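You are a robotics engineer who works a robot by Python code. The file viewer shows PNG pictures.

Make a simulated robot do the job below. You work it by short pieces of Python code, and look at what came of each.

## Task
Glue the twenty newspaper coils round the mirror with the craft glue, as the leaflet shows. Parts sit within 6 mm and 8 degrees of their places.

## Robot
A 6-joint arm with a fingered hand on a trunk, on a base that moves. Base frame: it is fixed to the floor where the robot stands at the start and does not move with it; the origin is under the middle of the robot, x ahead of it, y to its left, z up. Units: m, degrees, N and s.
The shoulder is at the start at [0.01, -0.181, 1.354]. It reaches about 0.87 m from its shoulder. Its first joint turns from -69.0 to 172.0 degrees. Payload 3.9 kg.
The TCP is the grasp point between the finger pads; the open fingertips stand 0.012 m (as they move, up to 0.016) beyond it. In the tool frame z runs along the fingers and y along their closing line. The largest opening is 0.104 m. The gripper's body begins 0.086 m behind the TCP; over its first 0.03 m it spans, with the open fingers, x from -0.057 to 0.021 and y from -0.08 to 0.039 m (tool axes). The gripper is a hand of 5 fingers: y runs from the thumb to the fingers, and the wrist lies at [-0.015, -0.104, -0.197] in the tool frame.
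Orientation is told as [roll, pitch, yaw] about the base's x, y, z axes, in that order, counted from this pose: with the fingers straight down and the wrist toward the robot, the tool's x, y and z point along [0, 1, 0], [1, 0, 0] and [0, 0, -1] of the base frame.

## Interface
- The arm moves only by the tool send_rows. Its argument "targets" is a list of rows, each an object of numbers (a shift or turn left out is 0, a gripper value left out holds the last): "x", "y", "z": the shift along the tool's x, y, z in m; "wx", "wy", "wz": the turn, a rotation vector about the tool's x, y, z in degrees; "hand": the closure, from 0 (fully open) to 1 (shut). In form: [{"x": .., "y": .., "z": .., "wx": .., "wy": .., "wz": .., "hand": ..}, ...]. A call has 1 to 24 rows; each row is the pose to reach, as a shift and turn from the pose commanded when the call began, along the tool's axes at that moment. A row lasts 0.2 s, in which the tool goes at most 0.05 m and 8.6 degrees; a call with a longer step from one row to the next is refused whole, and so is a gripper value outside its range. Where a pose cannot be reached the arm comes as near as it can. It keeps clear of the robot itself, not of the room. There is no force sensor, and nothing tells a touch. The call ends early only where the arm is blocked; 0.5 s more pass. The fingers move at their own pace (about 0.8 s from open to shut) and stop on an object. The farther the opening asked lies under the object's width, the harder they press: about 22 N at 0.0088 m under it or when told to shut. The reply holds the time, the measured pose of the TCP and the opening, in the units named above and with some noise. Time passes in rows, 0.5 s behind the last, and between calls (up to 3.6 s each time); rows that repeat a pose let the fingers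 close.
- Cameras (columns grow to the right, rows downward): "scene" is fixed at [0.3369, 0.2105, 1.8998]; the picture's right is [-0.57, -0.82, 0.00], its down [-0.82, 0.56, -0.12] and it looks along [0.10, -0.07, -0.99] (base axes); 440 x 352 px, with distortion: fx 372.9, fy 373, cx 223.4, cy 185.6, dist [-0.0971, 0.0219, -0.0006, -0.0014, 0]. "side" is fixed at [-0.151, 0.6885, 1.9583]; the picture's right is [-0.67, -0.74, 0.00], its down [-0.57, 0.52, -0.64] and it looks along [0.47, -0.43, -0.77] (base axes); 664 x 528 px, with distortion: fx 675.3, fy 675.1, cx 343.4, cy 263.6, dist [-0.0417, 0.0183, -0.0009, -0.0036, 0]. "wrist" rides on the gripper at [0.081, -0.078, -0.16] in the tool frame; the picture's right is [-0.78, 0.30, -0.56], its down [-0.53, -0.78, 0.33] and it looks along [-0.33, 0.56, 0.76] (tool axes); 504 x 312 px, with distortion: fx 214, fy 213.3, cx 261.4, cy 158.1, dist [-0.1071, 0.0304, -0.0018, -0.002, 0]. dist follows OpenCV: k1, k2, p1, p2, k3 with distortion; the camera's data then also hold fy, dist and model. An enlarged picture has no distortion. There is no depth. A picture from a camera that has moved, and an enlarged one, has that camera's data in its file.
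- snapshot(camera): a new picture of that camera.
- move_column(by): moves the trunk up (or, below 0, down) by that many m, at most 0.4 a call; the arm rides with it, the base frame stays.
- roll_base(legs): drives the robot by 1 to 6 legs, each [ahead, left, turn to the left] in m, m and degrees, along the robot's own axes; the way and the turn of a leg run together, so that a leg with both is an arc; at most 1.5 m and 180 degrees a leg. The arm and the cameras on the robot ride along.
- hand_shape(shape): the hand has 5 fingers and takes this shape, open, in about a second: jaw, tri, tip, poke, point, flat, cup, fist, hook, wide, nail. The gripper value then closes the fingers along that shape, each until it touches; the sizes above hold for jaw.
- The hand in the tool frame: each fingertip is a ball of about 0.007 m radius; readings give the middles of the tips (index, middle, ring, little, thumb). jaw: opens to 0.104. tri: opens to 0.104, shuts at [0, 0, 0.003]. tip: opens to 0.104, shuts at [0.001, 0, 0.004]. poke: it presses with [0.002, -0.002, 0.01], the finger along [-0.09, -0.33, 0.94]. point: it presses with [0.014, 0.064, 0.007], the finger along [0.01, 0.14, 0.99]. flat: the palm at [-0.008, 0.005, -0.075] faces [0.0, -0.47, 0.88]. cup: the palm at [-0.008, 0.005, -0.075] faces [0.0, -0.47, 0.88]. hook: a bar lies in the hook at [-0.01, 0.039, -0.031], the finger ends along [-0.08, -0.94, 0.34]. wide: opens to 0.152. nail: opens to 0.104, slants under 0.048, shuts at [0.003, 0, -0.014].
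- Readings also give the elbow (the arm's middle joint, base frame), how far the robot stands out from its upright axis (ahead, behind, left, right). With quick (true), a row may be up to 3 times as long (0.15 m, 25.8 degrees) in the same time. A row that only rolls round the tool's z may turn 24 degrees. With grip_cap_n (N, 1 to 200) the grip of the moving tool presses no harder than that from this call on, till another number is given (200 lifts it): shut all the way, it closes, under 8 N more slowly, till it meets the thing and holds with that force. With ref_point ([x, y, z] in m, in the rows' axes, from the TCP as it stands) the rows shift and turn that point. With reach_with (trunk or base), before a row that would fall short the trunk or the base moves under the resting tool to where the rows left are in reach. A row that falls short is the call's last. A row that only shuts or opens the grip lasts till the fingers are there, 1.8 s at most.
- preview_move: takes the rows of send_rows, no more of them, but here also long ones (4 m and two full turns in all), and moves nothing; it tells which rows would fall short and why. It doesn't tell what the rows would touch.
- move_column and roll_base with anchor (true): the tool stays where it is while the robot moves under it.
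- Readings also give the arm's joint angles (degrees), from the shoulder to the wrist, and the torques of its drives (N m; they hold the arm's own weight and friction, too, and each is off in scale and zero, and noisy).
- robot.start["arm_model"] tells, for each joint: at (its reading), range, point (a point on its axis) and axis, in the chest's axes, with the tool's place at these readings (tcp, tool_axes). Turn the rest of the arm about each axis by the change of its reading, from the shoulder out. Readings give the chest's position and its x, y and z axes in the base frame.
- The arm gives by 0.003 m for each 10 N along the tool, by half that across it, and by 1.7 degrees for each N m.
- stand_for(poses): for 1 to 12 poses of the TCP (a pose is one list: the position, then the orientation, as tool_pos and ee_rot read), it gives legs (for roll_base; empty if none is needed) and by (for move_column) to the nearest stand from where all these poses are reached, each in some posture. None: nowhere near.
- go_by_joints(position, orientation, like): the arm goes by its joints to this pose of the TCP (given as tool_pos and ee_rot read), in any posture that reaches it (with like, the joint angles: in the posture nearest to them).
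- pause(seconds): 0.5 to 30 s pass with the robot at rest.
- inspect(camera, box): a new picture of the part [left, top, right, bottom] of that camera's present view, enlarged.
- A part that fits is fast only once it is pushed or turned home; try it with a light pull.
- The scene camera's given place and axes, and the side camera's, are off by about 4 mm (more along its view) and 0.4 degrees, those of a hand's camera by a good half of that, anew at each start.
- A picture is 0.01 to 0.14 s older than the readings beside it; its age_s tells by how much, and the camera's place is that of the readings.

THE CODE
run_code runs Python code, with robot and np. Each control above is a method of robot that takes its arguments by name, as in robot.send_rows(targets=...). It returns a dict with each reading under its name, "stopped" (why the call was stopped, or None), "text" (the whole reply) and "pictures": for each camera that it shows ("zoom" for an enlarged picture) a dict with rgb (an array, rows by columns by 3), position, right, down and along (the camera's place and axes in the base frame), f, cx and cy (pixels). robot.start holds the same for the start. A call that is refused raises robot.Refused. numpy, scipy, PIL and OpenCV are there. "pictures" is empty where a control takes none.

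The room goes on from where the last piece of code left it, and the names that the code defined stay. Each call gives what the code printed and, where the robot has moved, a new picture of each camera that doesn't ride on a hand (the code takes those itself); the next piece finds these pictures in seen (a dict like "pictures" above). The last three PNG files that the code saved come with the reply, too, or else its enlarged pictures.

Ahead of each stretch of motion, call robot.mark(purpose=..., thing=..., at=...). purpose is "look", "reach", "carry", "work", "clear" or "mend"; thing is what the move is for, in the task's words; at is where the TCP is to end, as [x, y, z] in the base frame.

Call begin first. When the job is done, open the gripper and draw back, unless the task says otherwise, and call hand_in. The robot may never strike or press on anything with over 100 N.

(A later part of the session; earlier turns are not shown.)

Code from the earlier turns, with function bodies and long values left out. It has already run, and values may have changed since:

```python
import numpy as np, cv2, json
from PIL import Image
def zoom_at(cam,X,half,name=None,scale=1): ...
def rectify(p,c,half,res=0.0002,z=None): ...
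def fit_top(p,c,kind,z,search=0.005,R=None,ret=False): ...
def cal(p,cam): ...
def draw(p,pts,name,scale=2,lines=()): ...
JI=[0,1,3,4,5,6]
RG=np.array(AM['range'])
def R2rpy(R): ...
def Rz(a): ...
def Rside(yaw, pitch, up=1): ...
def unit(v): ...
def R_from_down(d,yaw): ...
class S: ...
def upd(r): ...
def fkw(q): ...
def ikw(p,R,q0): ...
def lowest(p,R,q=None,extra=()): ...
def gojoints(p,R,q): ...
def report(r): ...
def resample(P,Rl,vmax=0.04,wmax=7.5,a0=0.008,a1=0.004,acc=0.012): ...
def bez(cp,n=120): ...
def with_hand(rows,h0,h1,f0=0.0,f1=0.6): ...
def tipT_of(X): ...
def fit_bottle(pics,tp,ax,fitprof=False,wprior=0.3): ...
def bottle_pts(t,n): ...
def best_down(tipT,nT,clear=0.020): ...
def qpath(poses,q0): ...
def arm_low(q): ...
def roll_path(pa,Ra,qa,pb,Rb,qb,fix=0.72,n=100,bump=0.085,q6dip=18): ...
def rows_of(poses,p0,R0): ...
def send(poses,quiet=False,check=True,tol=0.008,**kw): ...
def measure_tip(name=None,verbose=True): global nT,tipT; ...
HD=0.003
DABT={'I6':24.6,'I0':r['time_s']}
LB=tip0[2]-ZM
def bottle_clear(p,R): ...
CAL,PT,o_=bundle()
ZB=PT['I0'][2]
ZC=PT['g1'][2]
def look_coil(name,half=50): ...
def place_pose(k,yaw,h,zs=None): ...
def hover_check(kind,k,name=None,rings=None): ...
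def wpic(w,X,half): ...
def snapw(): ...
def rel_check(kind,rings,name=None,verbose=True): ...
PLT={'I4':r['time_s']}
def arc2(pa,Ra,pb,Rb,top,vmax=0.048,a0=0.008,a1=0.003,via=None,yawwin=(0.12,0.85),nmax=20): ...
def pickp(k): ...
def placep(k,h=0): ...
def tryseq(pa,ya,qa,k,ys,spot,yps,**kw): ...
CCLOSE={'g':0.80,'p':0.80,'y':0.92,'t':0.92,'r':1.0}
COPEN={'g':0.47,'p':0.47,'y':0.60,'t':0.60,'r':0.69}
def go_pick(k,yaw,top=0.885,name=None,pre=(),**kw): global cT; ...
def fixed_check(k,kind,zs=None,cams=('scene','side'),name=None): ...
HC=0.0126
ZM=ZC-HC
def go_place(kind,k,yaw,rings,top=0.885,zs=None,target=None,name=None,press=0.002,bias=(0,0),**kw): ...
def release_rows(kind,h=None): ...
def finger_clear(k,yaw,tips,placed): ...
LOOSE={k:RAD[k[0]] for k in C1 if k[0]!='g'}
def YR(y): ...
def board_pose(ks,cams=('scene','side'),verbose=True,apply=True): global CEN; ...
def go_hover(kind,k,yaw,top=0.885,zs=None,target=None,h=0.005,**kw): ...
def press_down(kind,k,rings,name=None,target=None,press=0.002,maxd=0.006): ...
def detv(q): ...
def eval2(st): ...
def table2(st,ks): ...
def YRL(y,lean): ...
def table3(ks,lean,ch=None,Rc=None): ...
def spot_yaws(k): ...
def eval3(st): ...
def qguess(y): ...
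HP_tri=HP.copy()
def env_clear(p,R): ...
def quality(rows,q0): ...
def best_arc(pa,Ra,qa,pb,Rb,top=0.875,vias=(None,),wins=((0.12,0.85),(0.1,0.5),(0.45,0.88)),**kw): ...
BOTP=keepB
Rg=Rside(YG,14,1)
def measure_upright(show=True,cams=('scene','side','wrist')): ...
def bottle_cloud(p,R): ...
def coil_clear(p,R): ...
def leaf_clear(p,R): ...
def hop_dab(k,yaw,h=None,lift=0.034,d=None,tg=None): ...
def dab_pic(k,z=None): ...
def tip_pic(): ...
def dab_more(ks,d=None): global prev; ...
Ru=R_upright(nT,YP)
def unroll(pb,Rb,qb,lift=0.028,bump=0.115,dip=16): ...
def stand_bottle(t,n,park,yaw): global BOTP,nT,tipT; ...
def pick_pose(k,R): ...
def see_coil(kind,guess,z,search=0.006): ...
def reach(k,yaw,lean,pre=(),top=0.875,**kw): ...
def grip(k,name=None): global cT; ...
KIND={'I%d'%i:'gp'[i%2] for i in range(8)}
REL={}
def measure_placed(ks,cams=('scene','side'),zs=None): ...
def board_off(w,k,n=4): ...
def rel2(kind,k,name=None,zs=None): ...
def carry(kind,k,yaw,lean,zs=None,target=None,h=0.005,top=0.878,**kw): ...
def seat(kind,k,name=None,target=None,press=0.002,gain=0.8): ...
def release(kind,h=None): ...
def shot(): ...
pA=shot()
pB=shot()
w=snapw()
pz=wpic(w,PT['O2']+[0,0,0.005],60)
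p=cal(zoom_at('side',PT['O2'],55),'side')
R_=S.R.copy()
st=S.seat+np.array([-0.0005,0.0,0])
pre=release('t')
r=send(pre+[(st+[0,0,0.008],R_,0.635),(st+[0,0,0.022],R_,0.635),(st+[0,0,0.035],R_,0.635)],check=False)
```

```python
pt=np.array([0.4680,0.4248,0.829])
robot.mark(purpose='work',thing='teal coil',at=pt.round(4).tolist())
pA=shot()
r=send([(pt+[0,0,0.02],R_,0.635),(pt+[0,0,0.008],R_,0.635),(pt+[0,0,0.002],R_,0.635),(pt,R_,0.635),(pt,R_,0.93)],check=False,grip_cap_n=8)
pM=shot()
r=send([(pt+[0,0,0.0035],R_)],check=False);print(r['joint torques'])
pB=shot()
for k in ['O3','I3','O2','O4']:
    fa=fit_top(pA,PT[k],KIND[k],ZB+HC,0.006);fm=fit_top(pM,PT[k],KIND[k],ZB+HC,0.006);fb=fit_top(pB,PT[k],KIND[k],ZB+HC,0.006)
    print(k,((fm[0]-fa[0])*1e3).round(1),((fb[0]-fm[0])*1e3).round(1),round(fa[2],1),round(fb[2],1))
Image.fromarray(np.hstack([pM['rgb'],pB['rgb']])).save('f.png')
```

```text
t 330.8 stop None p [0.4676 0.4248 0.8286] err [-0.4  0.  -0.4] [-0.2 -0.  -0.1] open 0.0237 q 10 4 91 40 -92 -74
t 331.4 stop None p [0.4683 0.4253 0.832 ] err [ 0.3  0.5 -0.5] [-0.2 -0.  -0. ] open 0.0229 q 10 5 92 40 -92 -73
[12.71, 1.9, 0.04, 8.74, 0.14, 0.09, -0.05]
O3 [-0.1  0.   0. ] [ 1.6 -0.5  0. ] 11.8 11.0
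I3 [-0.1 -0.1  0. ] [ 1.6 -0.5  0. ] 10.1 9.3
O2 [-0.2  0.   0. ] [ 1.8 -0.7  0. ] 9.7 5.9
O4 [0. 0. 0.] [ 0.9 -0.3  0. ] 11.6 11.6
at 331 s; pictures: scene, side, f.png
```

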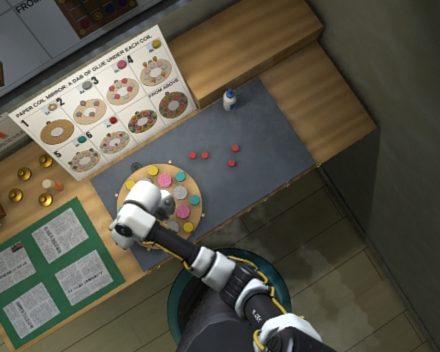

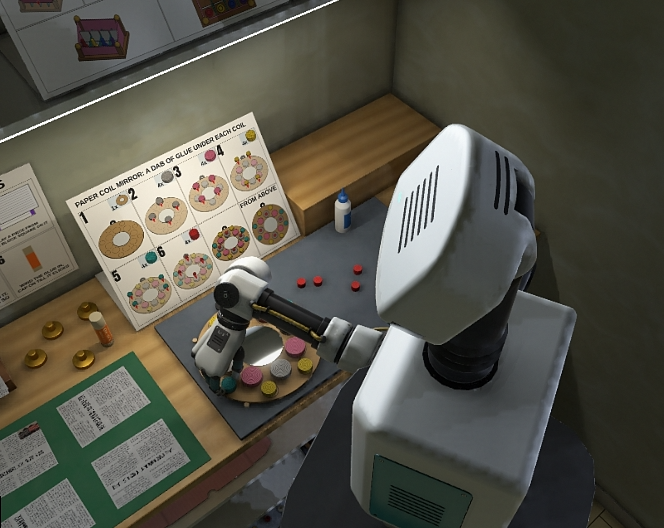

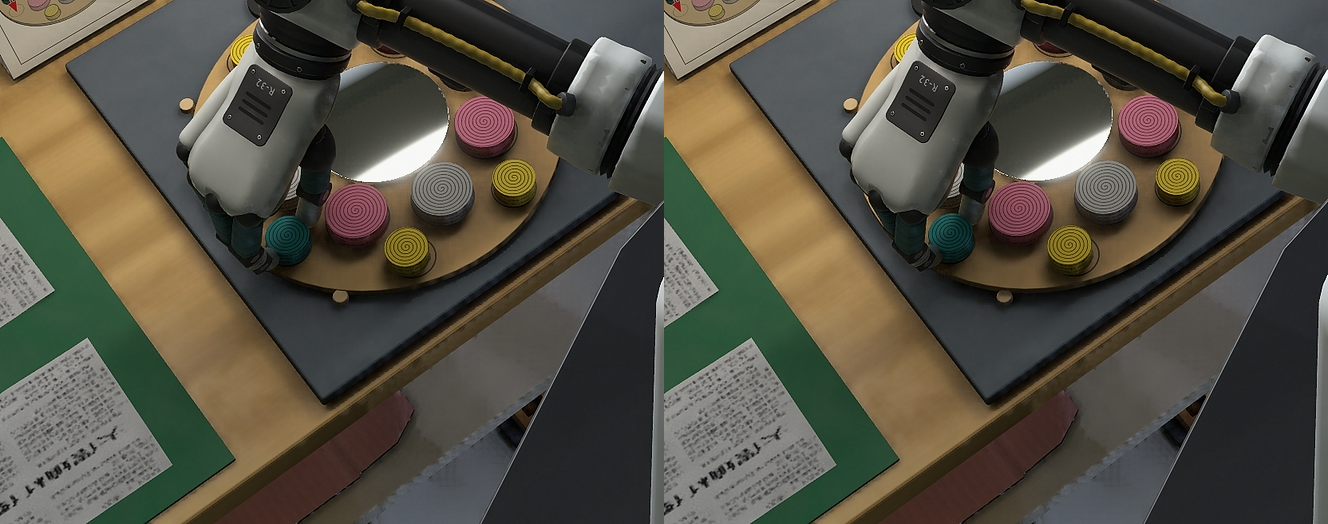

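```python
print('Rg',R2rpy(Rg).round(1) if 'Rg' in globals() else None, Rg[:,2].round(3), np.degrees(np.arctan2(Rg[1,2],Rg[0,2])))
print('Ru',Ru[:,2].round(3), np.degrees(np.arctan2(Ru[1,2],Ru[0,2])))
tp=BOTP+[0,0,LB]
pics=[cal(zoom_at('scene',tp-[0,0,0.04],36),'scene'),cal(zoom_at('side',tp-[0,0,0.05],55),'side')]
t,n,_,e=fit_bottle(pics,tp,np.array([0,0,1.]));print(t.round(4),n.round(3),e)
ims=[draw(p,bottle_pts(t,n),None,440/p['rgb'].shape[0]) for p in pics];Image.fromarray(np.hstack([i[:440] for i in ims])).save('a.png')
def swing(qa,qb,n=40):
    lo=9;bc=9;ec=9;al=9;P=[]
    for s in np.linspace(0,1,n):
        q=qa+(qb-qa)*s;p,R=fkw(q);lo=min(lo,lowest(p,R)[0]);bc=min(bc,bottle_clear(p,R));ec=min(ec,env_clear(p,R));al=min(al,arm_low(q));P.append(p)
    P=np.array(P);return dict(low=round(lo,3),bot=round(bc,3),env=round(ec,3),arm=round(al,3),len=round(np.linalg.norm(np.diff(P,axis=0),axis=1).sum(),3),zmax=round(P[:,2].max(),3),xmax=round(P[:,0].max(),3))
for yaw in (-20,-10,0):
    Rg_=Rside(yaw,14,1);pg_=BOTP+[0,0,0.051]-Rg_[:,2]*0.003;fw=Rz(yaw)@np.array([1,0,0.]);pre_=pg_-fw*0.085+[0,0,0.06]
    qb,e=ikw(pre_,Rg_,np.array([10,30,0,55,127,60,10.]));print(yaw,qb.round(),e)
    for pa in [pt+[0,0,0.05],pt+[0,-0.05,0.07],np.array([0.48,0.25,0.92]),np.array([0.48,0.1,0.92])]:
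        qa,e=ikw(pa,R_,S.q);print('   ',pa.round(3),qa.round(),swing(qa,qb))
```

```text
Rg [  76.   -0. -114.] [ 0.886 -0.395 -0.242] -24.000000000000004
Ru [ 0.945 -0.184 -0.27 ] -11.0
[ 0.6394 -0.017   0.935 ] [ 0.013 -0.004  1.   ] 0.11663489584308424
-20 [-14.  35.   0.  97. 135.  84.  -1.] 3.9009741711546015e-07
    [0.468 0.425 0.879] [ 10.   6.   0. 100.  42. -98. -68.] {'low': np.float64(0.867), 'bot': np.float64(0.05), 'env': np.float64(0.074), 'arm': np.float64(0.904), 'len': np.float64(0.673), 'zmax': np.float64(0.986), 'xmax': np.float64(0.665)}
    [0.468 0.375 0.899] [  6.  16.   0. 106.  53. -98. -64.] {'low': np.float64(0.88), 'bot': np.float64(0.05), 'env': np.float64(0.077), 'arm': np.float64(0.904), 'len': np.float64(0.666), 'zmax': np.float64(1.004), 'xmax': np.float64(0.665)}
    [0.48 0.25 0.92] [ -3.  46.   0. 107.  80. -83. -65.] {'low': np.float64(0.88), 'bot': np.float64(0.047), 'env': np.float64(0.08), 'arm': np.float64(0.904), 'len': np.float64(0.595), 'zmax': np.float64(1.009), 'xmax': np.float64(0.671)}
    [0.48 0.1  0.92] [-19.  74.   0.  93. 113. -66. -90.] {'low': np.float64(0.88), 'bot': np.float64(0.036), 'env': np.float64(0.067), 'arm': np.float64(0.904), 'len': np.float64(0.426), 'zmax': np.float64(0.956), 'xmax': np.float64(0.664)}
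-10 [-23.  42.   0.  99. 138.  76.   5.] 1.975309344101482e-06
    [0.468 0.425 0.879] [ 10.   6.   0. 100.  42. -98. -68.] {'low': np.float64(0.864), 'bot': np.float64(0.047), 'env': np.float64(0.072), 'arm': np.float64(0.904), 'len': np.float64(0.617), 'zmax': np.float64(0.96), 'xmax': np.float64(0.638)}
    [0.468 0.375 0.899] [  6.  16.   0. 106.  53. -98. -64.] {'low': np.float64(0.88), 'bot': np.float64(0.047), 'env': np.float64(0.075), 'arm': np.float64(0.904), 'len': np.float64(0.61), 'zmax': np.float64(0.978), 'xmax': np.float64(0.638)}
    [0.48 0.25 0.92] [ -3.  46.   0. 107.  80. -83. -65.] {'low': np.float64(0.88), 'bot': np.float64(0.042), 'env': np.float64(0.077), 'arm': np.float64(0.904), 'len': np.float64(0.546), 'zmax': np.float64(0.986), 'xmax': np.float64(0.645)}
    [0.48 0.1  0.92] [-19.  74.   0.  93. 113. -66. -90.] {'low': np.float64(0.88), 'bot': np.float64(0.031), 'env': np.float64(0.062), 'arm': np.float64(0.904), 'len': np.float64(0.391), 'zmax': np.float64(0.941), 'xmax': np.float64(0.639)}
0 [-30.  49.   0.  99. 138.  67.  13.] 6.493417193036837e-09
    [0.468 0.425 0.879] [ 10.   6.   0. 100.  42. -98. -68.] {'low': np.float64(0.857), 'bot': np.float64(0.044), 'env': np.float64(0.072), 'arm': np.float64(0.902), 'len': np.float64(0.56), 'zmax': np.float64(0.929), 'xmax': np.float64(0.611)}
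    [0.468 0.375 0.899] [  6.  16.   0. 106.  53. -98. -64.] {'low': np.float64(0.88), 'bot': np.float64(0.044), 'env': np.float64(0.073), 'arm': np.float64(0.904), 'len': np.float64(0.55), 'zmax': np.float64(0.946), 'xmax': np.float64(0.611)}
    [0.48 0.25 0.92] [ -3.  46.   0. 107.  80. -83. -65.] {'low': np.float64(0.88), 'bot': np.float64(0.039), 'env': np.float64(0.072), 'arm': np.float64(0.904), 'len': np.float64(0.492), 'zmax': np.float64(0.959), 'xmax': np.float64(0.62)}
    [0.48 0.1  0.92] [-19.  74.   0.  93. 113. -66. -90.] {'low': np.float64(0.88), 'bot': np.float64(0.029), 'env': np.float64(0.058), 'arm': np.float64(0.904), 'len': np.float64(0.353), 'zmax': np.float64(0.926), 'xmax': np.float64(0.616)}
at 331 s; pictures: a.png
```

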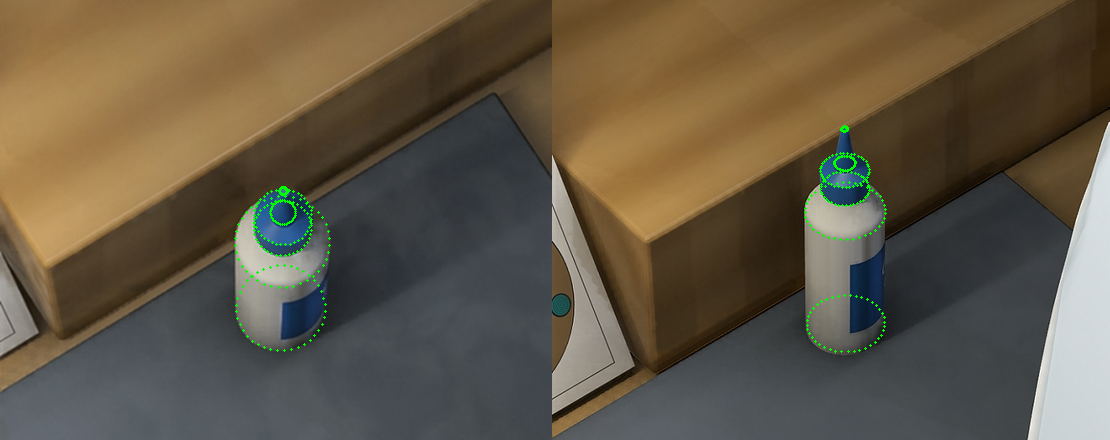

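```python
BOTP=np.array([0.6388,-0.0170,ZM]);YB=-12
Rg=Rside(YB,14,1);pg=BOTP+[0,0,0.051]-Rg[:,2]*0.003;fw=Rz(YB)@np.array([1,0,0.]);pre_=pg-fw*0.085+[0,0,0.06]
qb,e=ikw(pre_,Rg,np.array([10,30,0,55,127,60,10.]))
pa=pt+[0,-0.035,0.07]
robot.mark(purpose='clear',thing='teal coil',at=pa.round(4).tolist())
P=bez([pt,pt+[0,0,0.03],pt+[0,0,0.055],pa]);rows=resample(P,[R_]*len(P),vmax=0.035,a0=0.008,a1=0.015)
r=send([(pt+[0,0,0.0015],R_,0.93),(pt,R_,0.93),(pt,R_,0.635)]+[(p,R,0.635) for p,R in rows])
print(swing(S.q,qb))
robot.mark(purpose='reach',thing='craft glue',at=pg.round(4).tolist())
gojoints(pre_,Rg,qb)
upd(robot.hand_shape(shape='tri'));S.h=0;HP=HP_tri
measure_placed(['I%d'%i for i in range(8)]);measure_placed(['O%d'%i for i in range(8)])
```

```text
t 334.0 stop None p [0.4672 0.3893 0.8995] err [-0.8 -0.5  0.5] [-0.2 -0.1  0. ] open 0.0365 q 8 12 106 49 -100 -64
{'low': np.float64(0.879), 'bot': np.float64(0.047), 'env': np.float64(0.075), 'arm': np.float64(0.902), 'len': np.float64(0.629), 'zmax': np.float64(0.982), 'xmax': np.float64(0.643)}
t 339.4 stopped None err [-0.5 -0.5 -0.2] [0.1 0.1 0.2] -21 41 100 138 78 3
I0 [[1.1, 2.0], [1.5, 1.7]]  I1 [[2.0, -0.9], [2.2, -1.1]]  I2 [[0.0, 1.1], [0.1, 1.3]]  I3 [[-0.7, 0.4], [-0.5, 0.5]]  I4 [[-1.1, 0.5], [-1.0, 0.7]]  I5 [[1.1, 0.4], [1.2, 0.4]]  I6 [[-1.0, 0.9], [-0.8, 0.9]]  I7 [[2.2, -1.0], [2.3, -1.0]]  
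O0 [[-2.4, -1.9], [-2.4, -1.6]]  O1 [[0.5, -0.6], [0.9, -0.7]]  O2 [[0.3, -0.9], [0.6, -1.0]]  O3 [[2.8, 2.6], [3.0, 2.6]]  O4 [[-0.4, -0.2], [-0.3, -0.0]]  O5 [[-0.7, 0.4], [-0.4, 0.2]]  O6 [[-0.6, 0.4], [-0.4, 0.4]]  O7 [[-0.7, 1.3], [-0.4, 1.2]]
at 352 s; pictures: scene, side, 1148_zoom.png, 1149_zoom.png, 1150_zoom.png
```

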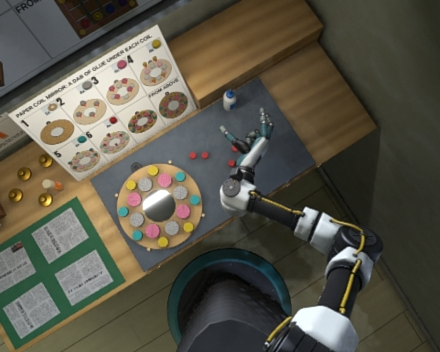

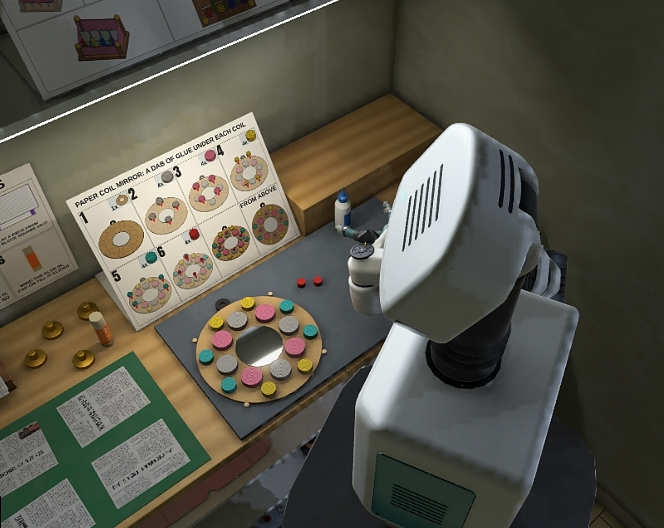

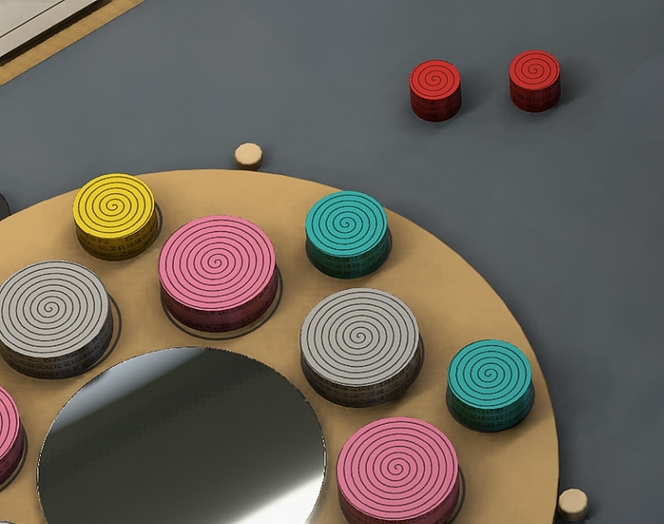

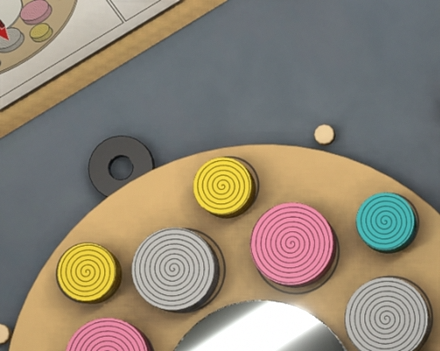

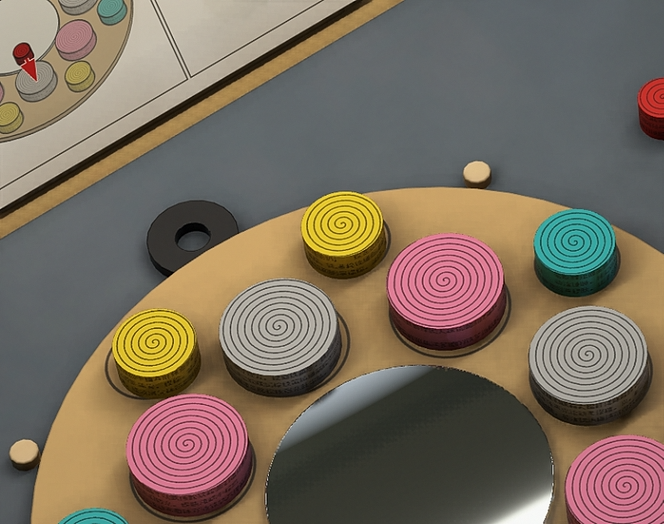

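```python
print(S.r['time_s'],S.r['text'][:600])
w=snapw();tp=BOTP+[0,0,LB]
pics=[cal(zoom_at('scene',tp-[0,0,0.04],36),'scene'),cal(zoom_at('side',tp-[0,0,0.05],55),'side'),wpic(w,tp-[0,0,0.04],85)]
t,n,_,e=fit_bottle(pics,tp,np.array([0,0,1.]));print(t.round(4),n.round(3),e)
ims=[draw(p,bottle_pts(t,n),None,440/p['rgb'].shape[0]) for p in pics];Image.fromarray(np.hstack([i[:440] for i in ims])).save('a.png')
P=bez([S.p,pg-fw*0.05+[0,0,0.005],pg-fw*0.025,pg]);rows=resample(P,[Rg]*len(P),vmax=0.025,a0=0.01,a1=0.003);print(len(rows),quality(rows,S.q)[0],[round(lowest(p,R)[0],3) for p,R in rows])
```

```text
340.3 time_s: 340.3
tool_pos: [0.5519, 0.0011, 0.9208]
ee_rot: [75.9, 0.1, -101.7]
opening: 0.0939
shape: tri
fingertips: [[0.0081, 0.0579, 0.0034], [-0.0092, 0.0521, 0.0051], [-0.0246, -0.0084, -0.0561], [-0.037, -0.0082, -0.0619], [0.0004, -0.0594, 0.0013]]
joint angles: [-21.2, 40.9, 0.0, 100.0, 137.6, 78.1, 3.1]
joint torques: [3.94, 10.22, 0.14, 5.72, -0.86, 0.21, -0.16]
elbow: [0.1418, 0.012, 1.1085]
trunk travel left (down, up): [-0.457, 0.0]
robot x, y, heading: [0.0264, 0.3988, 24.1]
stands out: [0.366, 0.306, 0.284, 0.638]
chest position: [0.0003, 0.3819, 1.3512]
chest axes: [[0.9134, 0.40
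[ 0.6382 -0.0145  0.9362] [-0.013  0.053  0.999] 0.4307923677855194
7 {'n': 7, 'sc': -90.7, 'det': 0.85, 'dq': 6, 'bot': 0.009, 'env': 0.025} [np.float64(0.869), np.float64(0.853), np.float64(0.837), np.float64(0.826), np.float64(0.821), np.float64(0.82), np.float64(0.82)]
at 354 s; pictures: a.png
```

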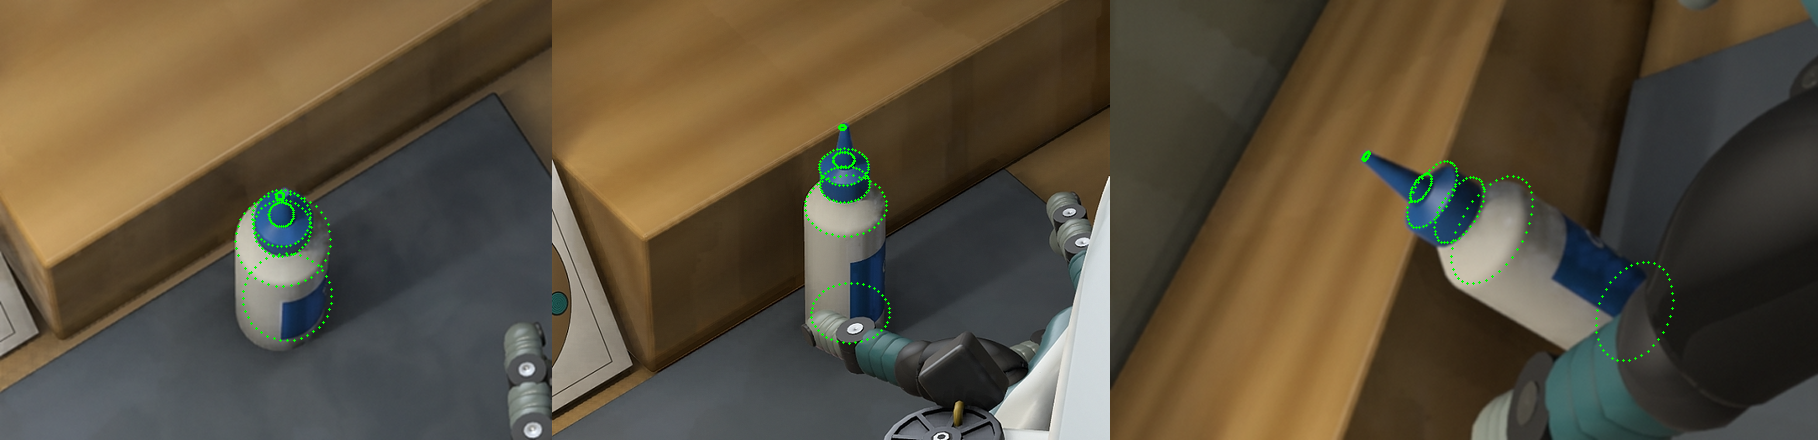

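```python
def hand_coil_clear(p,R):
    X=np.c_[(R@HP[:,:3].T).T+p,HP[:,3]];m=9
    for c,rr,zt in [(PT[k],rr,ZC) for k,rr in LOOSE.items()]:
        m=min(m,(np.hypot(np.maximum(np.linalg.norm(X[:,:2]-c[:2],axis=1)-rr,0),np.maximum(X[:,2]-zt,0))-X[:,3]).min())
    return m
cl=min(hand_coil_clear(p,R) for p,R in rows);al=min(arm_low(q) for q,e in qpath(rows,S.q));print(cl,al);assert cl>0.008 and al>0.83
r=send(with_hand(rows,0,0.42,0,0.5));print(r['fingertips'])
w=snapw();pics=[cal(zoom_at('scene',tp-[0,0,0.06],40),'scene'),cal(zoom_at('side',tp-[0,0,0.06],60),'side')]
Image.fromarray(np.hstack([cv2.resize(np.asarray(p['rgb']),(550,440)) for p in pics]+[cv2.resize(np.asarray(w['rgb']),(710,440))])).save('a.png')
```

```text
0.012196042739099376 0.8439315357413872
t 358.3 stop None p [ 0.6349 -0.0168  0.8612] err [-1.1 -0.4 -0.2] [0.1 0.1 0.3] open 0.0593 q 0 32 69 127 60 6
[[0.0091, 0.0377, 0.0036], [-0.0088, 0.0372, 0.0034], [-0.0251, -0.008, -0.0553], [-0.0358, -0.0082, -0.0612], [0.0002, -0.0383, 0.0026]]
at 358 s; pictures: scene, side, a.png
```

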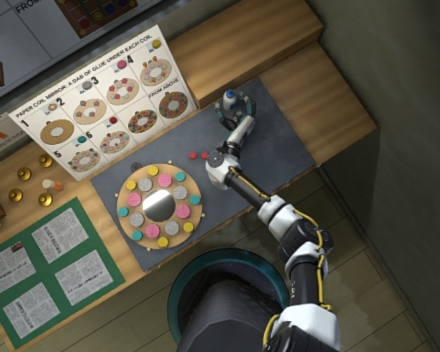

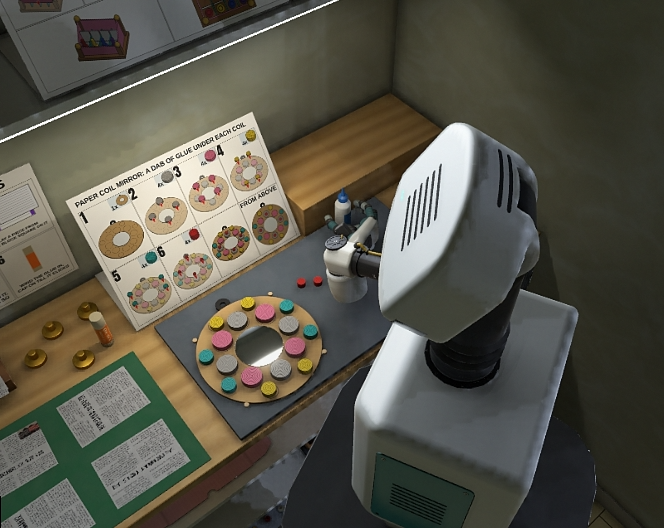

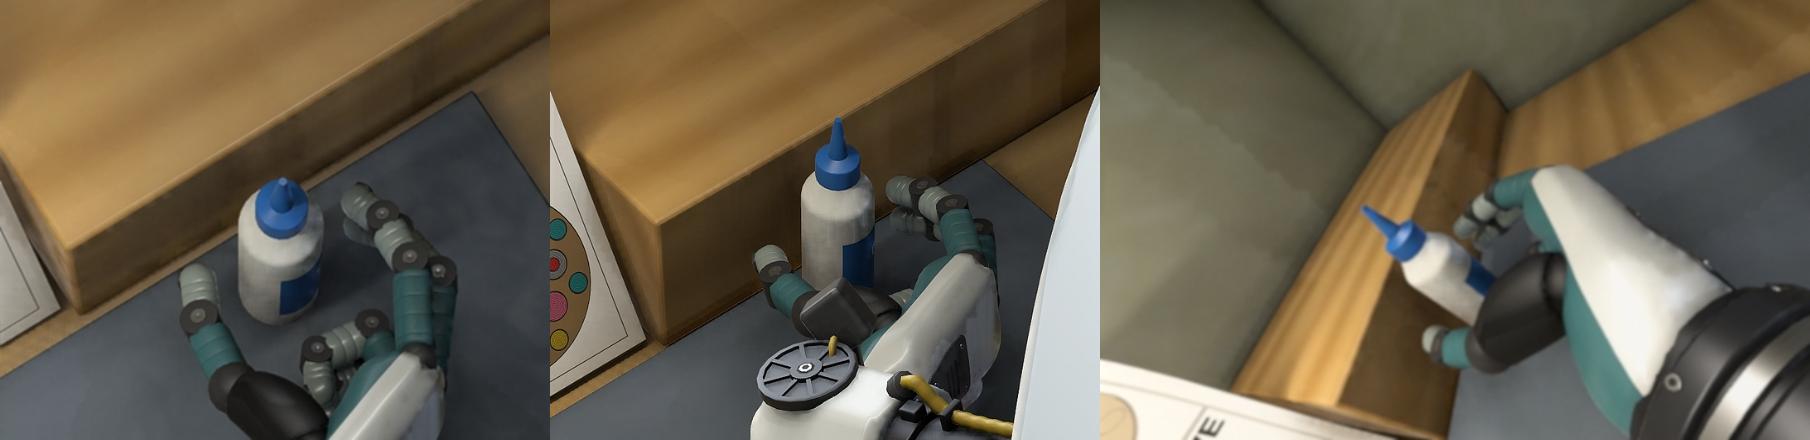

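```python
r=send([(S.p,S.R,0.85)],check=False,grip_cap_n=7);print(r['fingertips'])
tipT=Rg.T@(BOTP+[0,0,LB]-pg);nT=Rg.T@np.array([0,0,1.])
robot.mark(purpose='carry',thing='craft glue',at=(PT['I6']+[0,0,0.07]).round(4).tolist())
p0=S.p.copy();P=np.linspace(p0,p0+[-0.008,0,0.07],30)
r=send(resample(P,[Rg]*30,vmax=0.025,a0=0.008,a1=0.012));print(r['fingertips'])
t,n=measure_upright()
```

```text
t 359.7 stop None p [ 0.6362 -0.0162  0.8623] err [0.2 0.2 0.9] [0.1 0.1 0.3] open 0.0285 q 0 32 69 127 60 6
[[0.0092, 0.0208, 0.0051], [-0.0083, 0.022, 0.0037], [-0.0237, -0.0067, -0.0599], [-0.0363, -0.0069, -0.0656], [-0.0007, -0.0239, 0.0035]]
t 360.9 stop None p [ 0.6272 -0.0167  0.9321] err [-0.8 -0.3  0.7] [0.1 0.1 0.1] open 0.028 q -9 42 88 140 71 -1
[[0.0092, 0.0208, 0.0051], [-0.0076, 0.021, 0.0033], [-0.0255, -0.0041, -0.065], [-0.0371, -0.006, -0.0712], [0.0004, -0.0247, 0.0034]]
tip [ 0.6314 -0.0141  1.0063] axis [0.026 0.015 1.   ] tool [ 0.0728 -0.0035 -0.0146] [ 0.975 -0.022 -0.222] fit 0.24
at 361 s; pictures: scene, side, a.png
```

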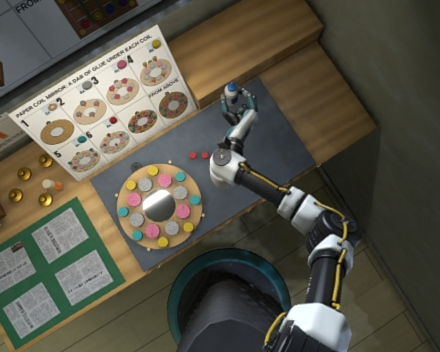

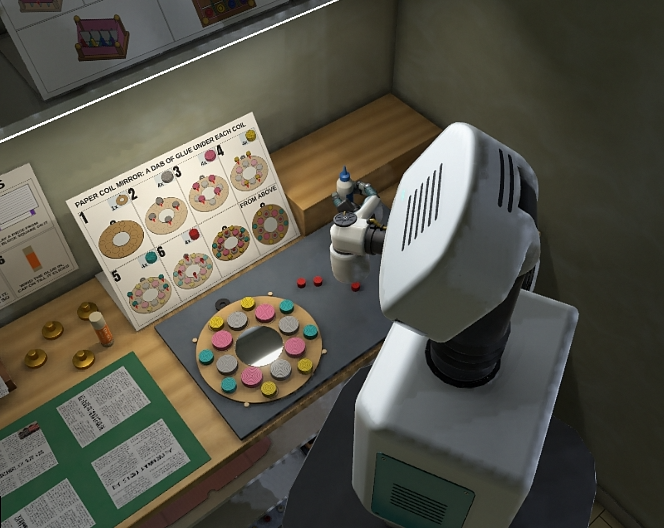

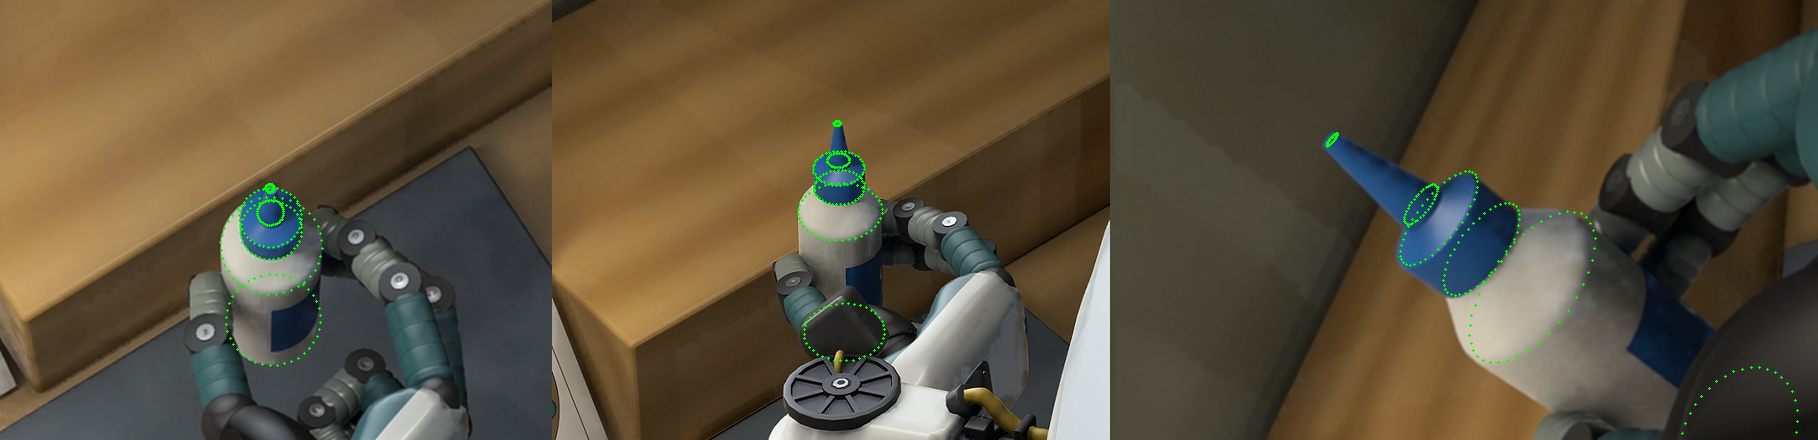

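```python
tipT=tipT_of(t);nT=S.Rm.T@n
EXTRA=[(PT['O%d'%i]+REL['O%d'%i],0.015,ZB+HC) for i in range(8)]
GT={k:PT[k]+REL[k]+[0,0,HC] for k in ['I0','I2','I4','I6']};print(GT)
for cl in (0.015,0.022):
    d_,al=best_down(tipT,nT,cl);print('tilt',al,d_.round(3))
    for k in GT:
        out=[]
        for yaw in (10,18,25,32,38,45):
            Rd=R_from_down(d_,yaw);p=GT[k]+[0,0,HD]-Rd@tipT;q,e=ikw(p,Rd,np.array([0,25,0,70,-70,45,-20.]))
            mg=np.minimum(q[JI]-RG[JI,0],RG[JI,1]-q[JI]).min()
            out.append((yaw,round(e,4),int(mg),int(q[5]),round(lowest(p,Rd)[0]-ZB-HC,3),round(arm_low(q)-ZB-HC,3),round(min(env_clear(p,Rd),leaf_clear(p,Rd)),3)))
        print(k,[tuple(float(x) for x in o) for o in out])
```

```text
{'I0': array([0.57955633, 0.32508221, 0.82768761]), 'I2': array([0.50786136, 0.40175412, 0.82768761]), 'I4': array([0.42965252, 0.33039378, 0.82768761]), 'I6': array([0.50022404, 0.25366805, 0.82768761])}
tilt 27.0 [0.961 0.203 0.187]
I0 [(10.0, 0.0, 42.0, 27.0, 0.018, 0.023, 0.105), (18.0, 0.0, 45.0, 36.0, 0.018, 0.023, 0.107), (25.0, 0.0, 46.0, 45.0, 0.018, 0.024, 0.109), (32.0, 0.0, 48.0, 54.0, 0.018, 0.025, 0.111), (38.0, 0.0, 49.0, 61.0, 0.018, 0.026, 0.112), (45.0, 0.0, 44.0, 70.0, 0.018, 0.027, 0.114)]
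I2 [(10.0, 0.0, 30.0, 23.0, 0.018, 0.021, 0.169), (18.0, 0.0, 34.0, 31.0, 0.018, 0.021, 0.172), (25.0, 0.0, 36.0, 38.0, 0.018, 0.022, 0.174), (32.0, 0.0, 39.0, 46.0, 0.018, 0.022, 0.176), (38.0, 0.0, 40.0, 53.0, 0.018, 0.023, 0.177), (45.0, 0.0, 42.0, 61.0, 0.018, 0.023, 0.178)]
I4 [(10.0, 0.0, 35.0, 21.0, 0.018, 0.027, 0.235), (18.0, 0.0, 36.0, 29.0, 0.018, 0.027, 0.237), (25.0, 0.0, 38.0, 35.0, 0.018, 0.026, 0.239), (32.0, 0.0, 39.0, 43.0, 0.018, 0.026, 0.241), (38.0, 0.0, 41.0, 49.0, 0.018, 0.026, 0.242), (45.0, 0.0, 44.0, 57.0, 0.018, 0.027, 0.243)]
I6 [(10.0, 0.0, 40.0, 24.0, 0.018, 0.031, 0.171), (18.0, 0.0, 42.0, 33.0, 0.018, 0.03, 0.173), (25.0, 0.0, 44.0, 41.0, 0.018, 0.029, 0.175), (32.0, 0.0, 46.0, 50.0, 0.018, 0.029, 0.177), (38.0, 0.0, 49.0, 58.0, 0.018, 0.029, 0.178), (45.0, 0.0, 47.0, 67.0, 0.018, 0.03, 0.18)]
tilt 29.0 [0.951 0.219 0.217]
I0 [(10.0, 0.0, 43.0, 27.0, 0.024, 0.028, 0.104), (18.0, 0.0, 45.0, 36.0, 0.024, 0.029, 0.105), (25.0, 0.0, 47.0, 45.0, 0.024, 0.03, 0.108), (32.0, 0.0, 48.0, 53.0, 0.024, 0.031, 0.11), (38.0, 0.0, 49.0, 61.0, 0.024, 0.031, 0.112), (45.0, 0.0, 44.0, 70.0, 0.024, 0.033, 0.113)]
I2 [(10.0, 0.0, 31.0, 23.0, 0.024, 0.028, 0.168), (18.0, 0.0, 34.0, 31.0, 0.024, 0.028, 0.17), (25.0, 0.0, 37.0, 39.0, 0.024, 0.028, 0.172), (32.0, 0.0, 39.0, 46.0, 0.024, 0.028, 0.175), (38.0, 0.0, 40.0, 53.0, 0.024, 0.029, 0.176), (45.0, 0.0, 42.0, 61.0, 0.024, 0.03, 0.178)]
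I4 [(10.0, 0.0, 36.0, 21.0, 0.024, 0.031, 0.233), (18.0, 0.0, 37.0, 28.0, 0.024, 0.031, 0.235), (25.0, 0.0, 38.0, 35.0, 0.024, 0.031, 0.238), (32.0, 0.0, 40.0, 42.0, 0.024, 0.032, 0.24), (38.0, 0.0, 42.0, 48.0, 0.024, 0.032, 0.241), (45.0, 0.0, 44.0, 56.0, 0.024, 0.032, 0.243)]
I6 [(10.0, 0.0, 41.0, 23.0, 0.024, 0.034, 0.17), (18.0, 0.0, 42.0, 32.0, 0.024, 0.034, 0.172), (25.0, 0.0, 44.0, 41.0, 0.024, 0.034, 0.174), (32.0, 0.0, 46.0, 49.0, 0.024, 0.035, 0.176), (38.0, 0.0, 49.0, 57.0, 0.024, 0.035, 0.178), (45.0, 0.0, 48.0, 66.0, 0.024, 0.035, 0.179)]
at 361 s; pictures: none, as the robot has not moved
```

```python
dT,al=best_down(tipT,nT,0.025);print(al,dT)
Rd=R_from_down(dT,25);pdn=GT['I0']+[0,0,0.024]-Rd@tipT;qd,e=ikw(pdn,Rd,np.array([0,25,0,70,-70,45,-20.]));print(qd.round(),S.q.round())
def audit2(rows,q0):
    o=qpath(rows,q0);Q=np.array([q for q,e in o]);mg=np.minimum(Q[:,JI]-RG[JI,0],RG[JI,1]-Q[:,JI]).min()
    return dict(n=len(rows),e=round(max(e for q,e in o),4),mg=int(mg),q6=int(Q[:,5].min()),dq=int(np.abs(np.diff(np.vstack([q0,Q]),axis=0)).max()),coil=round(min(coil_clear(*x[:2]) for x in rows),3),env=round(min(env_clear(*x[:2]) for x in rows),3),leaf=round(min(leaf_clear(*x[:2]) for x in rows),3),arm=round(min(arm_low(q) for q in Q),3),zmax=round(max(x[0][2] for x in rows),3))
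for bump in (0.125,0.11,0.095):
  for dip in (18,):
    P,Rl=roll_path(S.p,S.R,S.q,pdn,Rd,qd,bump=bump,q6dip=dip)
    for wm in np.arange(8,14,0.3):
        rows=resample(P,Rl,vmax=0.045,wmax=wm,a0=0.012,a1=0.005,acc=0.025)
        if len(rows)<=24: break
    print(bump,dip,round(wm,1),audit2(rows,S.q))
    print('  tip',[(np.round(p+R@tipT,2).tolist(),int(np.degrees(np.arccos(-(R@nT)[2])))) for p,R in rows[::3]])
```

```text
30.0 [0.94611592 0.22615128 0.23177631]
[ -3.  26.   0.  74. -72.  44.  -8.] [ -9.  42.   0.  88. 140.  71.  -1.]
0.125 18 9.5 {'n': 24, 'e': np.float64(0.0), 'mg': 30, 'q6': 29, 'dq': 13, 'coil': np.float64(0.028), 'env': np.float64(0.054), 'leaf': np.float64(0.107), 'arm': np.float64(0.88), 'zmax': np.float64(1.048)}
  tip [([0.63, -0.0, 1.01], 174), ([0.62, 0.06, 1.04], 151), ([0.61, 0.14, 1.05], 127), ([0.6, 0.22, 1.05], 102), ([0.58, 0.29, 1.03], 76), ([0.58, 0.32, 0.98], 51), ([0.58, 0.33, 0.93], 29), ([0.58, 0.33, 0.87], 26)]
0.11 18 9.5 {'n': 24, 'e': np.float64(0.0), 'mg': 30, 'q6': 32, 'dq': 11, 'coil': np.float64(0.028), 'env': np.float64(0.053), 'leaf': np.float64(0.102), 'arm': np.float64(0.877), 'zmax': np.float64(1.033)}
  tip [([0.63, -0.0, 1.01], 174), ([0.62, 0.06, 1.03], 151), ([0.61, 0.14, 1.04], 127), ([0.6, 0.22, 1.04], 102), ([0.58, 0.29, 1.01], 76), ([0.58, 0.32, 0.97], 51), ([0.58, 0.33, 0.92], 29), ([0.58, 0.33, 0.87], 26)]
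0.095 18 9.5 {'n': 24, 'e': np.float64(0.0), 'mg': 30, 'q6': 34, 'dq': 11, 'coil': np.float64(0.028), 'env': np.float64(0.053), 'leaf': np.float64(0.097), 'arm': np.float64(0.869), 'zmax': np.float64(1.018)}
  tip [([0.63, -0.0, 1.01], 174), ([0.62, 0.06, 1.03], 151), ([0.61, 0.14, 1.03], 127), ([0.6, 0.22, 1.03], 102), ([0.58, 0.29, 1.0], 76), ([0.58, 0.32, 0.96], 51), ([0.58, 0.33, 0.91], 29), ([0.58, 0.33, 0.86], 26)]
at 361 s; pictures: none, as the robot has not moved
```

```python
P,Rl=roll_path(S.p,S.R,S.q,pdn,Rd,qd,bump=0.11,q6dip=18)
for wm in np.arange(8,14,0.3):
    rows=resample(P,Rl,vmax=0.045,wmax=wm,a0=0.012,a1=0.005,acc=0.025)
    if len(rows)<=24: break
pv=robot.preview_move(targets=rows_of(rows,S.p,S.R));print(pv['text'][:300])
robot.mark(purpose='carry',thing='craft glue',at=pdn.round(4).tolist())
r=send(rows,quick=True);print(r['fingertips'])
X=measure_tip('a.png');print('tip-target mm',((X-GT['I0'])*1e3).round(1))
```

```text
every row is in reach
fingertips at the last pose, as now bent (base frame): [[0.592, 0.374, 0.902], [0.593, 0.378, 0.918], [0.545, 0.333, 0.956], [0.543, 0.333, 0.969], [0.613, 0.336, 0.921]]
t 366.4 stop None p [0.5983 0.3569 0.917 ] err [-0.3  0.5  0.6] [0.1 0.1 0. ] open 0.0275 q -3 26 74 -72 44 -8
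[[0.0089, 0.0199, 0.0042], [-0.0092, 0.0206, 0.0041], [-0.0249, -0.0032, -0.0661], [-0.0371, -0.006, -0.0712], [0.0004, -0.0247, 0.0034]]
tip [0.5753 0.3251 0.8525] tool [ 0.0732 -0.0024 -0.0184] moved [ 0.3  1.1 -3.7] tri 0.0001 tilt 32 theta 15
tip-target mm [-4.2 -0.  24.8]
at 366 s; pictures: scene, side, a.png
```

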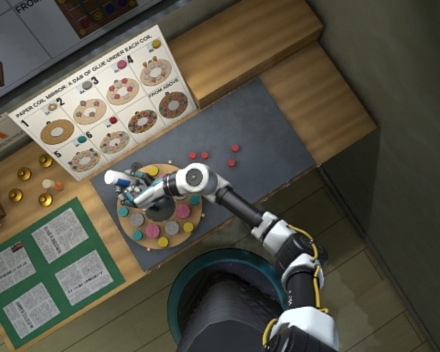

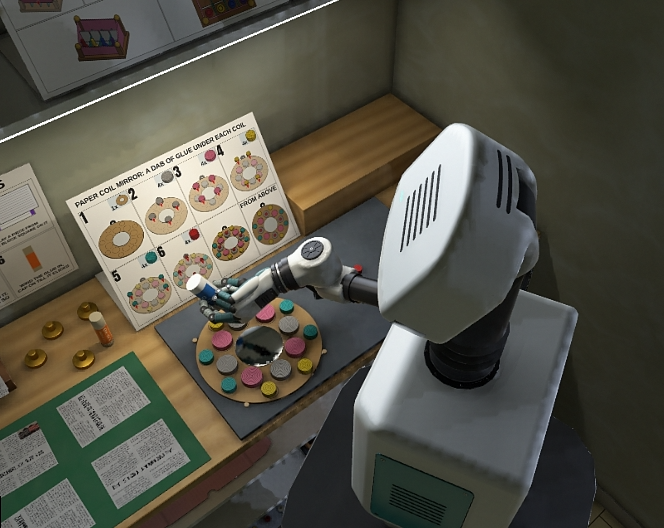

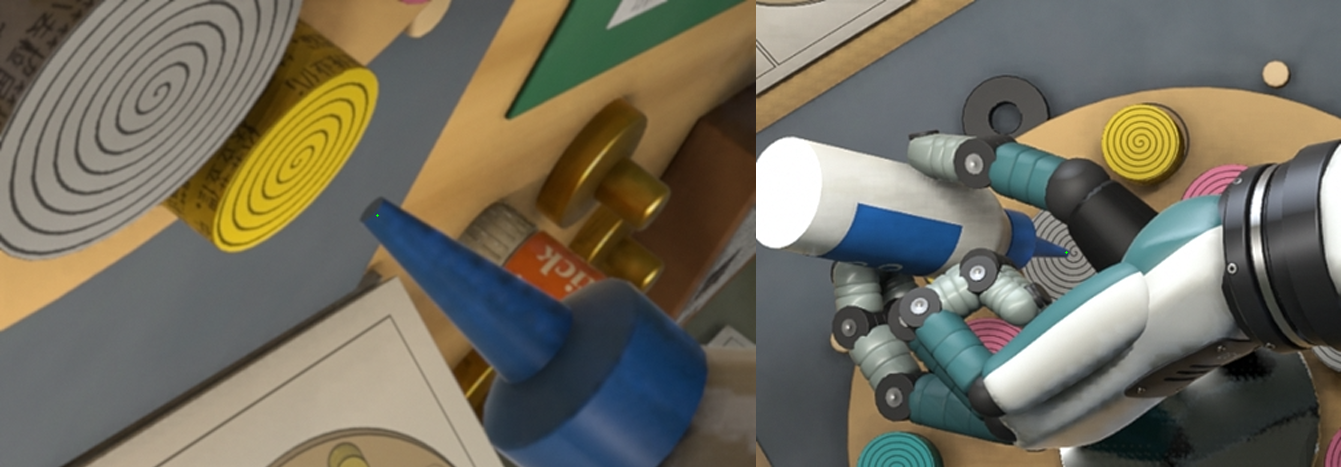

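```python
ax=S.R@nT;hd=unit(ax*[1,1,0]);print(ax.round(2))
AIM=-hd*0.0025;tb=GT['I0']+AIM+[0,0,HD+0.0006];ta=S.p+S.R@tipT
P=bez([ta,[tb[0],tb[1],ta[2]-0.008],tb])-S.R@tipT
rows=resample(P,[S.R]*len(P),vmax=0.012,a0=0.006,a1=0.0015,acc=0.005)
robot.mark(purpose='work',thing='craft glue on grey coil',at=P[-1].round(4).tolist())
r=send(rows);DABT['rI0']=r['time_s']
def top_pic(k):
    a=np.hstack([rectify(cal(zoom_at(cam,GT[k],36 if cam=='scene' else 55),cam),GT[k],0.025,0.00015) for cam in ('scene','side')])
    w=snapw();b=cv2.resize(np.asarray(wpic(w,GT[k]+[0,0,0.003],45)['rgb']).astype(np.uint8),(int(a.shape[0]*504/312),a.shape[0]))
    return np.hstack([a,b])
Image.fromarray(top_pic('I0')).save('a.png')
```

```text
[-0.33 -0.41 -0.85]
t 367.5 stop None p [0.6054 0.359  0.8959] err [1.4 0.  0.2] [0.2 0.2 0. ] open 0.0275 q 0 24 68 -71 46 -12
at 368 s; pictures: scene, side, a.png
```

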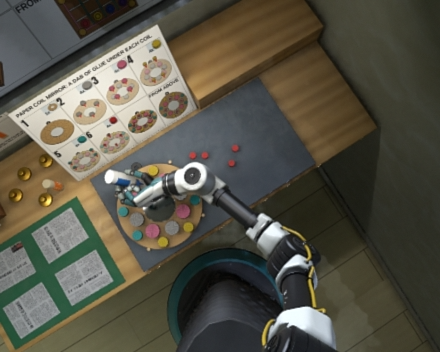

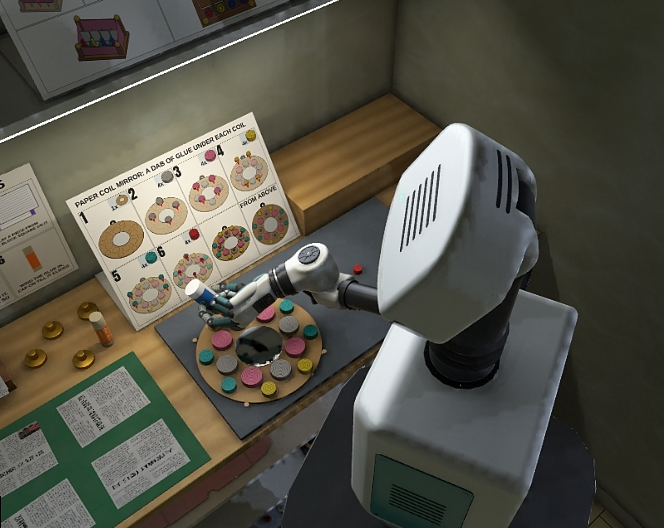

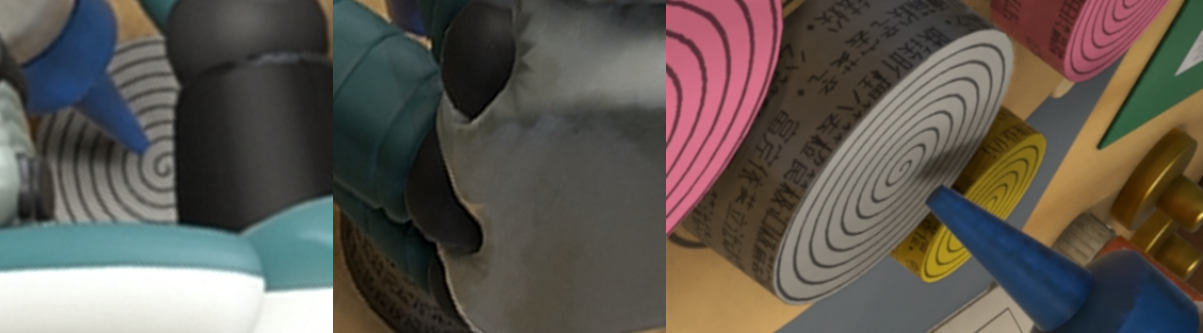

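```python
r=send([(S.p-[0,0,0.0023],S.R)],check=False);DABT['rI0']=r['time_s']
Image.fromarray(top_pic('I0')).save('a.png')
```

```text
t 368.2 stop None p [0.6044 0.3585 0.8933] err [ 0.4 -0.5 -0.1] [0.1 0.1 0. ] open 0.0275 q 0 24 68 -71 46 -13
at 368 s; pictures: scene, side, a.png
```

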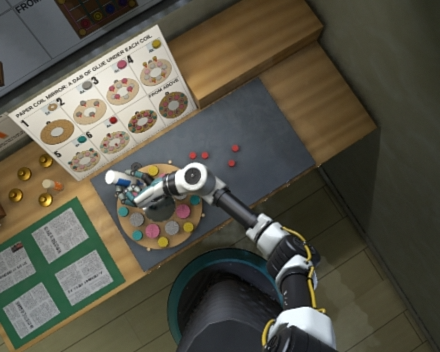

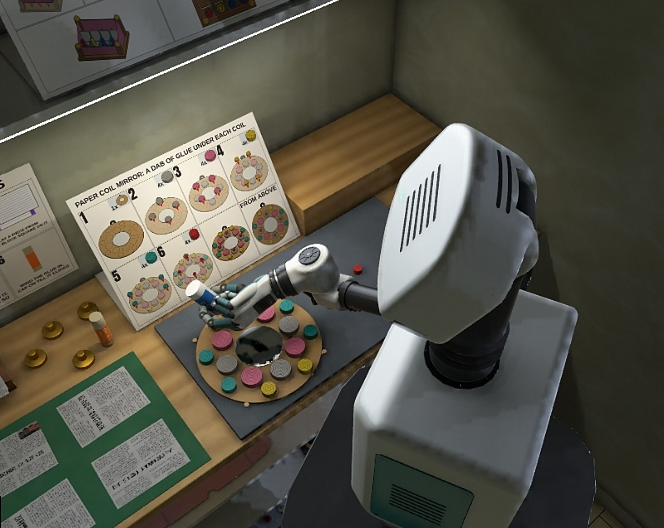

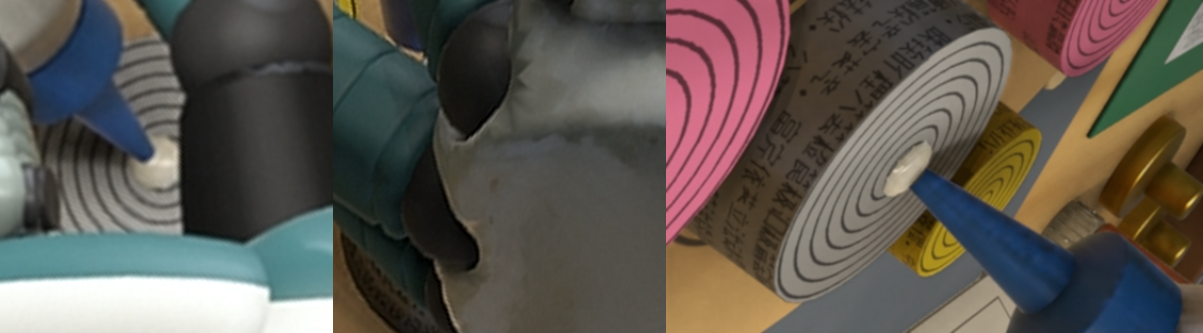

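```python
def dab_top(k,yaw,h=0.0014):
    ax=R_from_down(dT,yaw)@nT;aim=-unit(ax*[1,1,0])*0.0018
    rows=hop_dab(k,yaw,h=h,lift=0.022,tg=GT[k]+aim);a=audit2(rows,S.q);print(k,a);assert a['mg']>15 and a['arm']>ZB+HC+0.015
    print(' hand low',round(min(lowest(*x[:2])[0] for x in rows)-ZB-HC,4))
    robot.mark(purpose='work',thing='craft glue on grey coil',at=rows[-1][0].round(4).tolist())
    r=send(rows);DABT['r'+k]=r['time_s']
    Image.fromarray(top_pic(k)).save('a.png')
dab_top('I2',28)
```

```text
I2 {'n': 7, 'e': np.float64(0.0), 'mg': 38, 'q6': 42, 'dq': 4, 'coil': np.float64(0.005), 'env': np.float64(0.114), 'leaf': np.float64(0.112), 'arm': np.float64(0.857), 'zmax': np.float64(0.912)}
 hand low 0.0255
t 370.0 stop None p [0.5291 0.4376 0.8954] err [-1.   1.3  1.9] [0.2 0.  0. ] open 0.0275 q -7 15 80 -84 43 -7
at 370 s; pictures: scene, side, a.png
```

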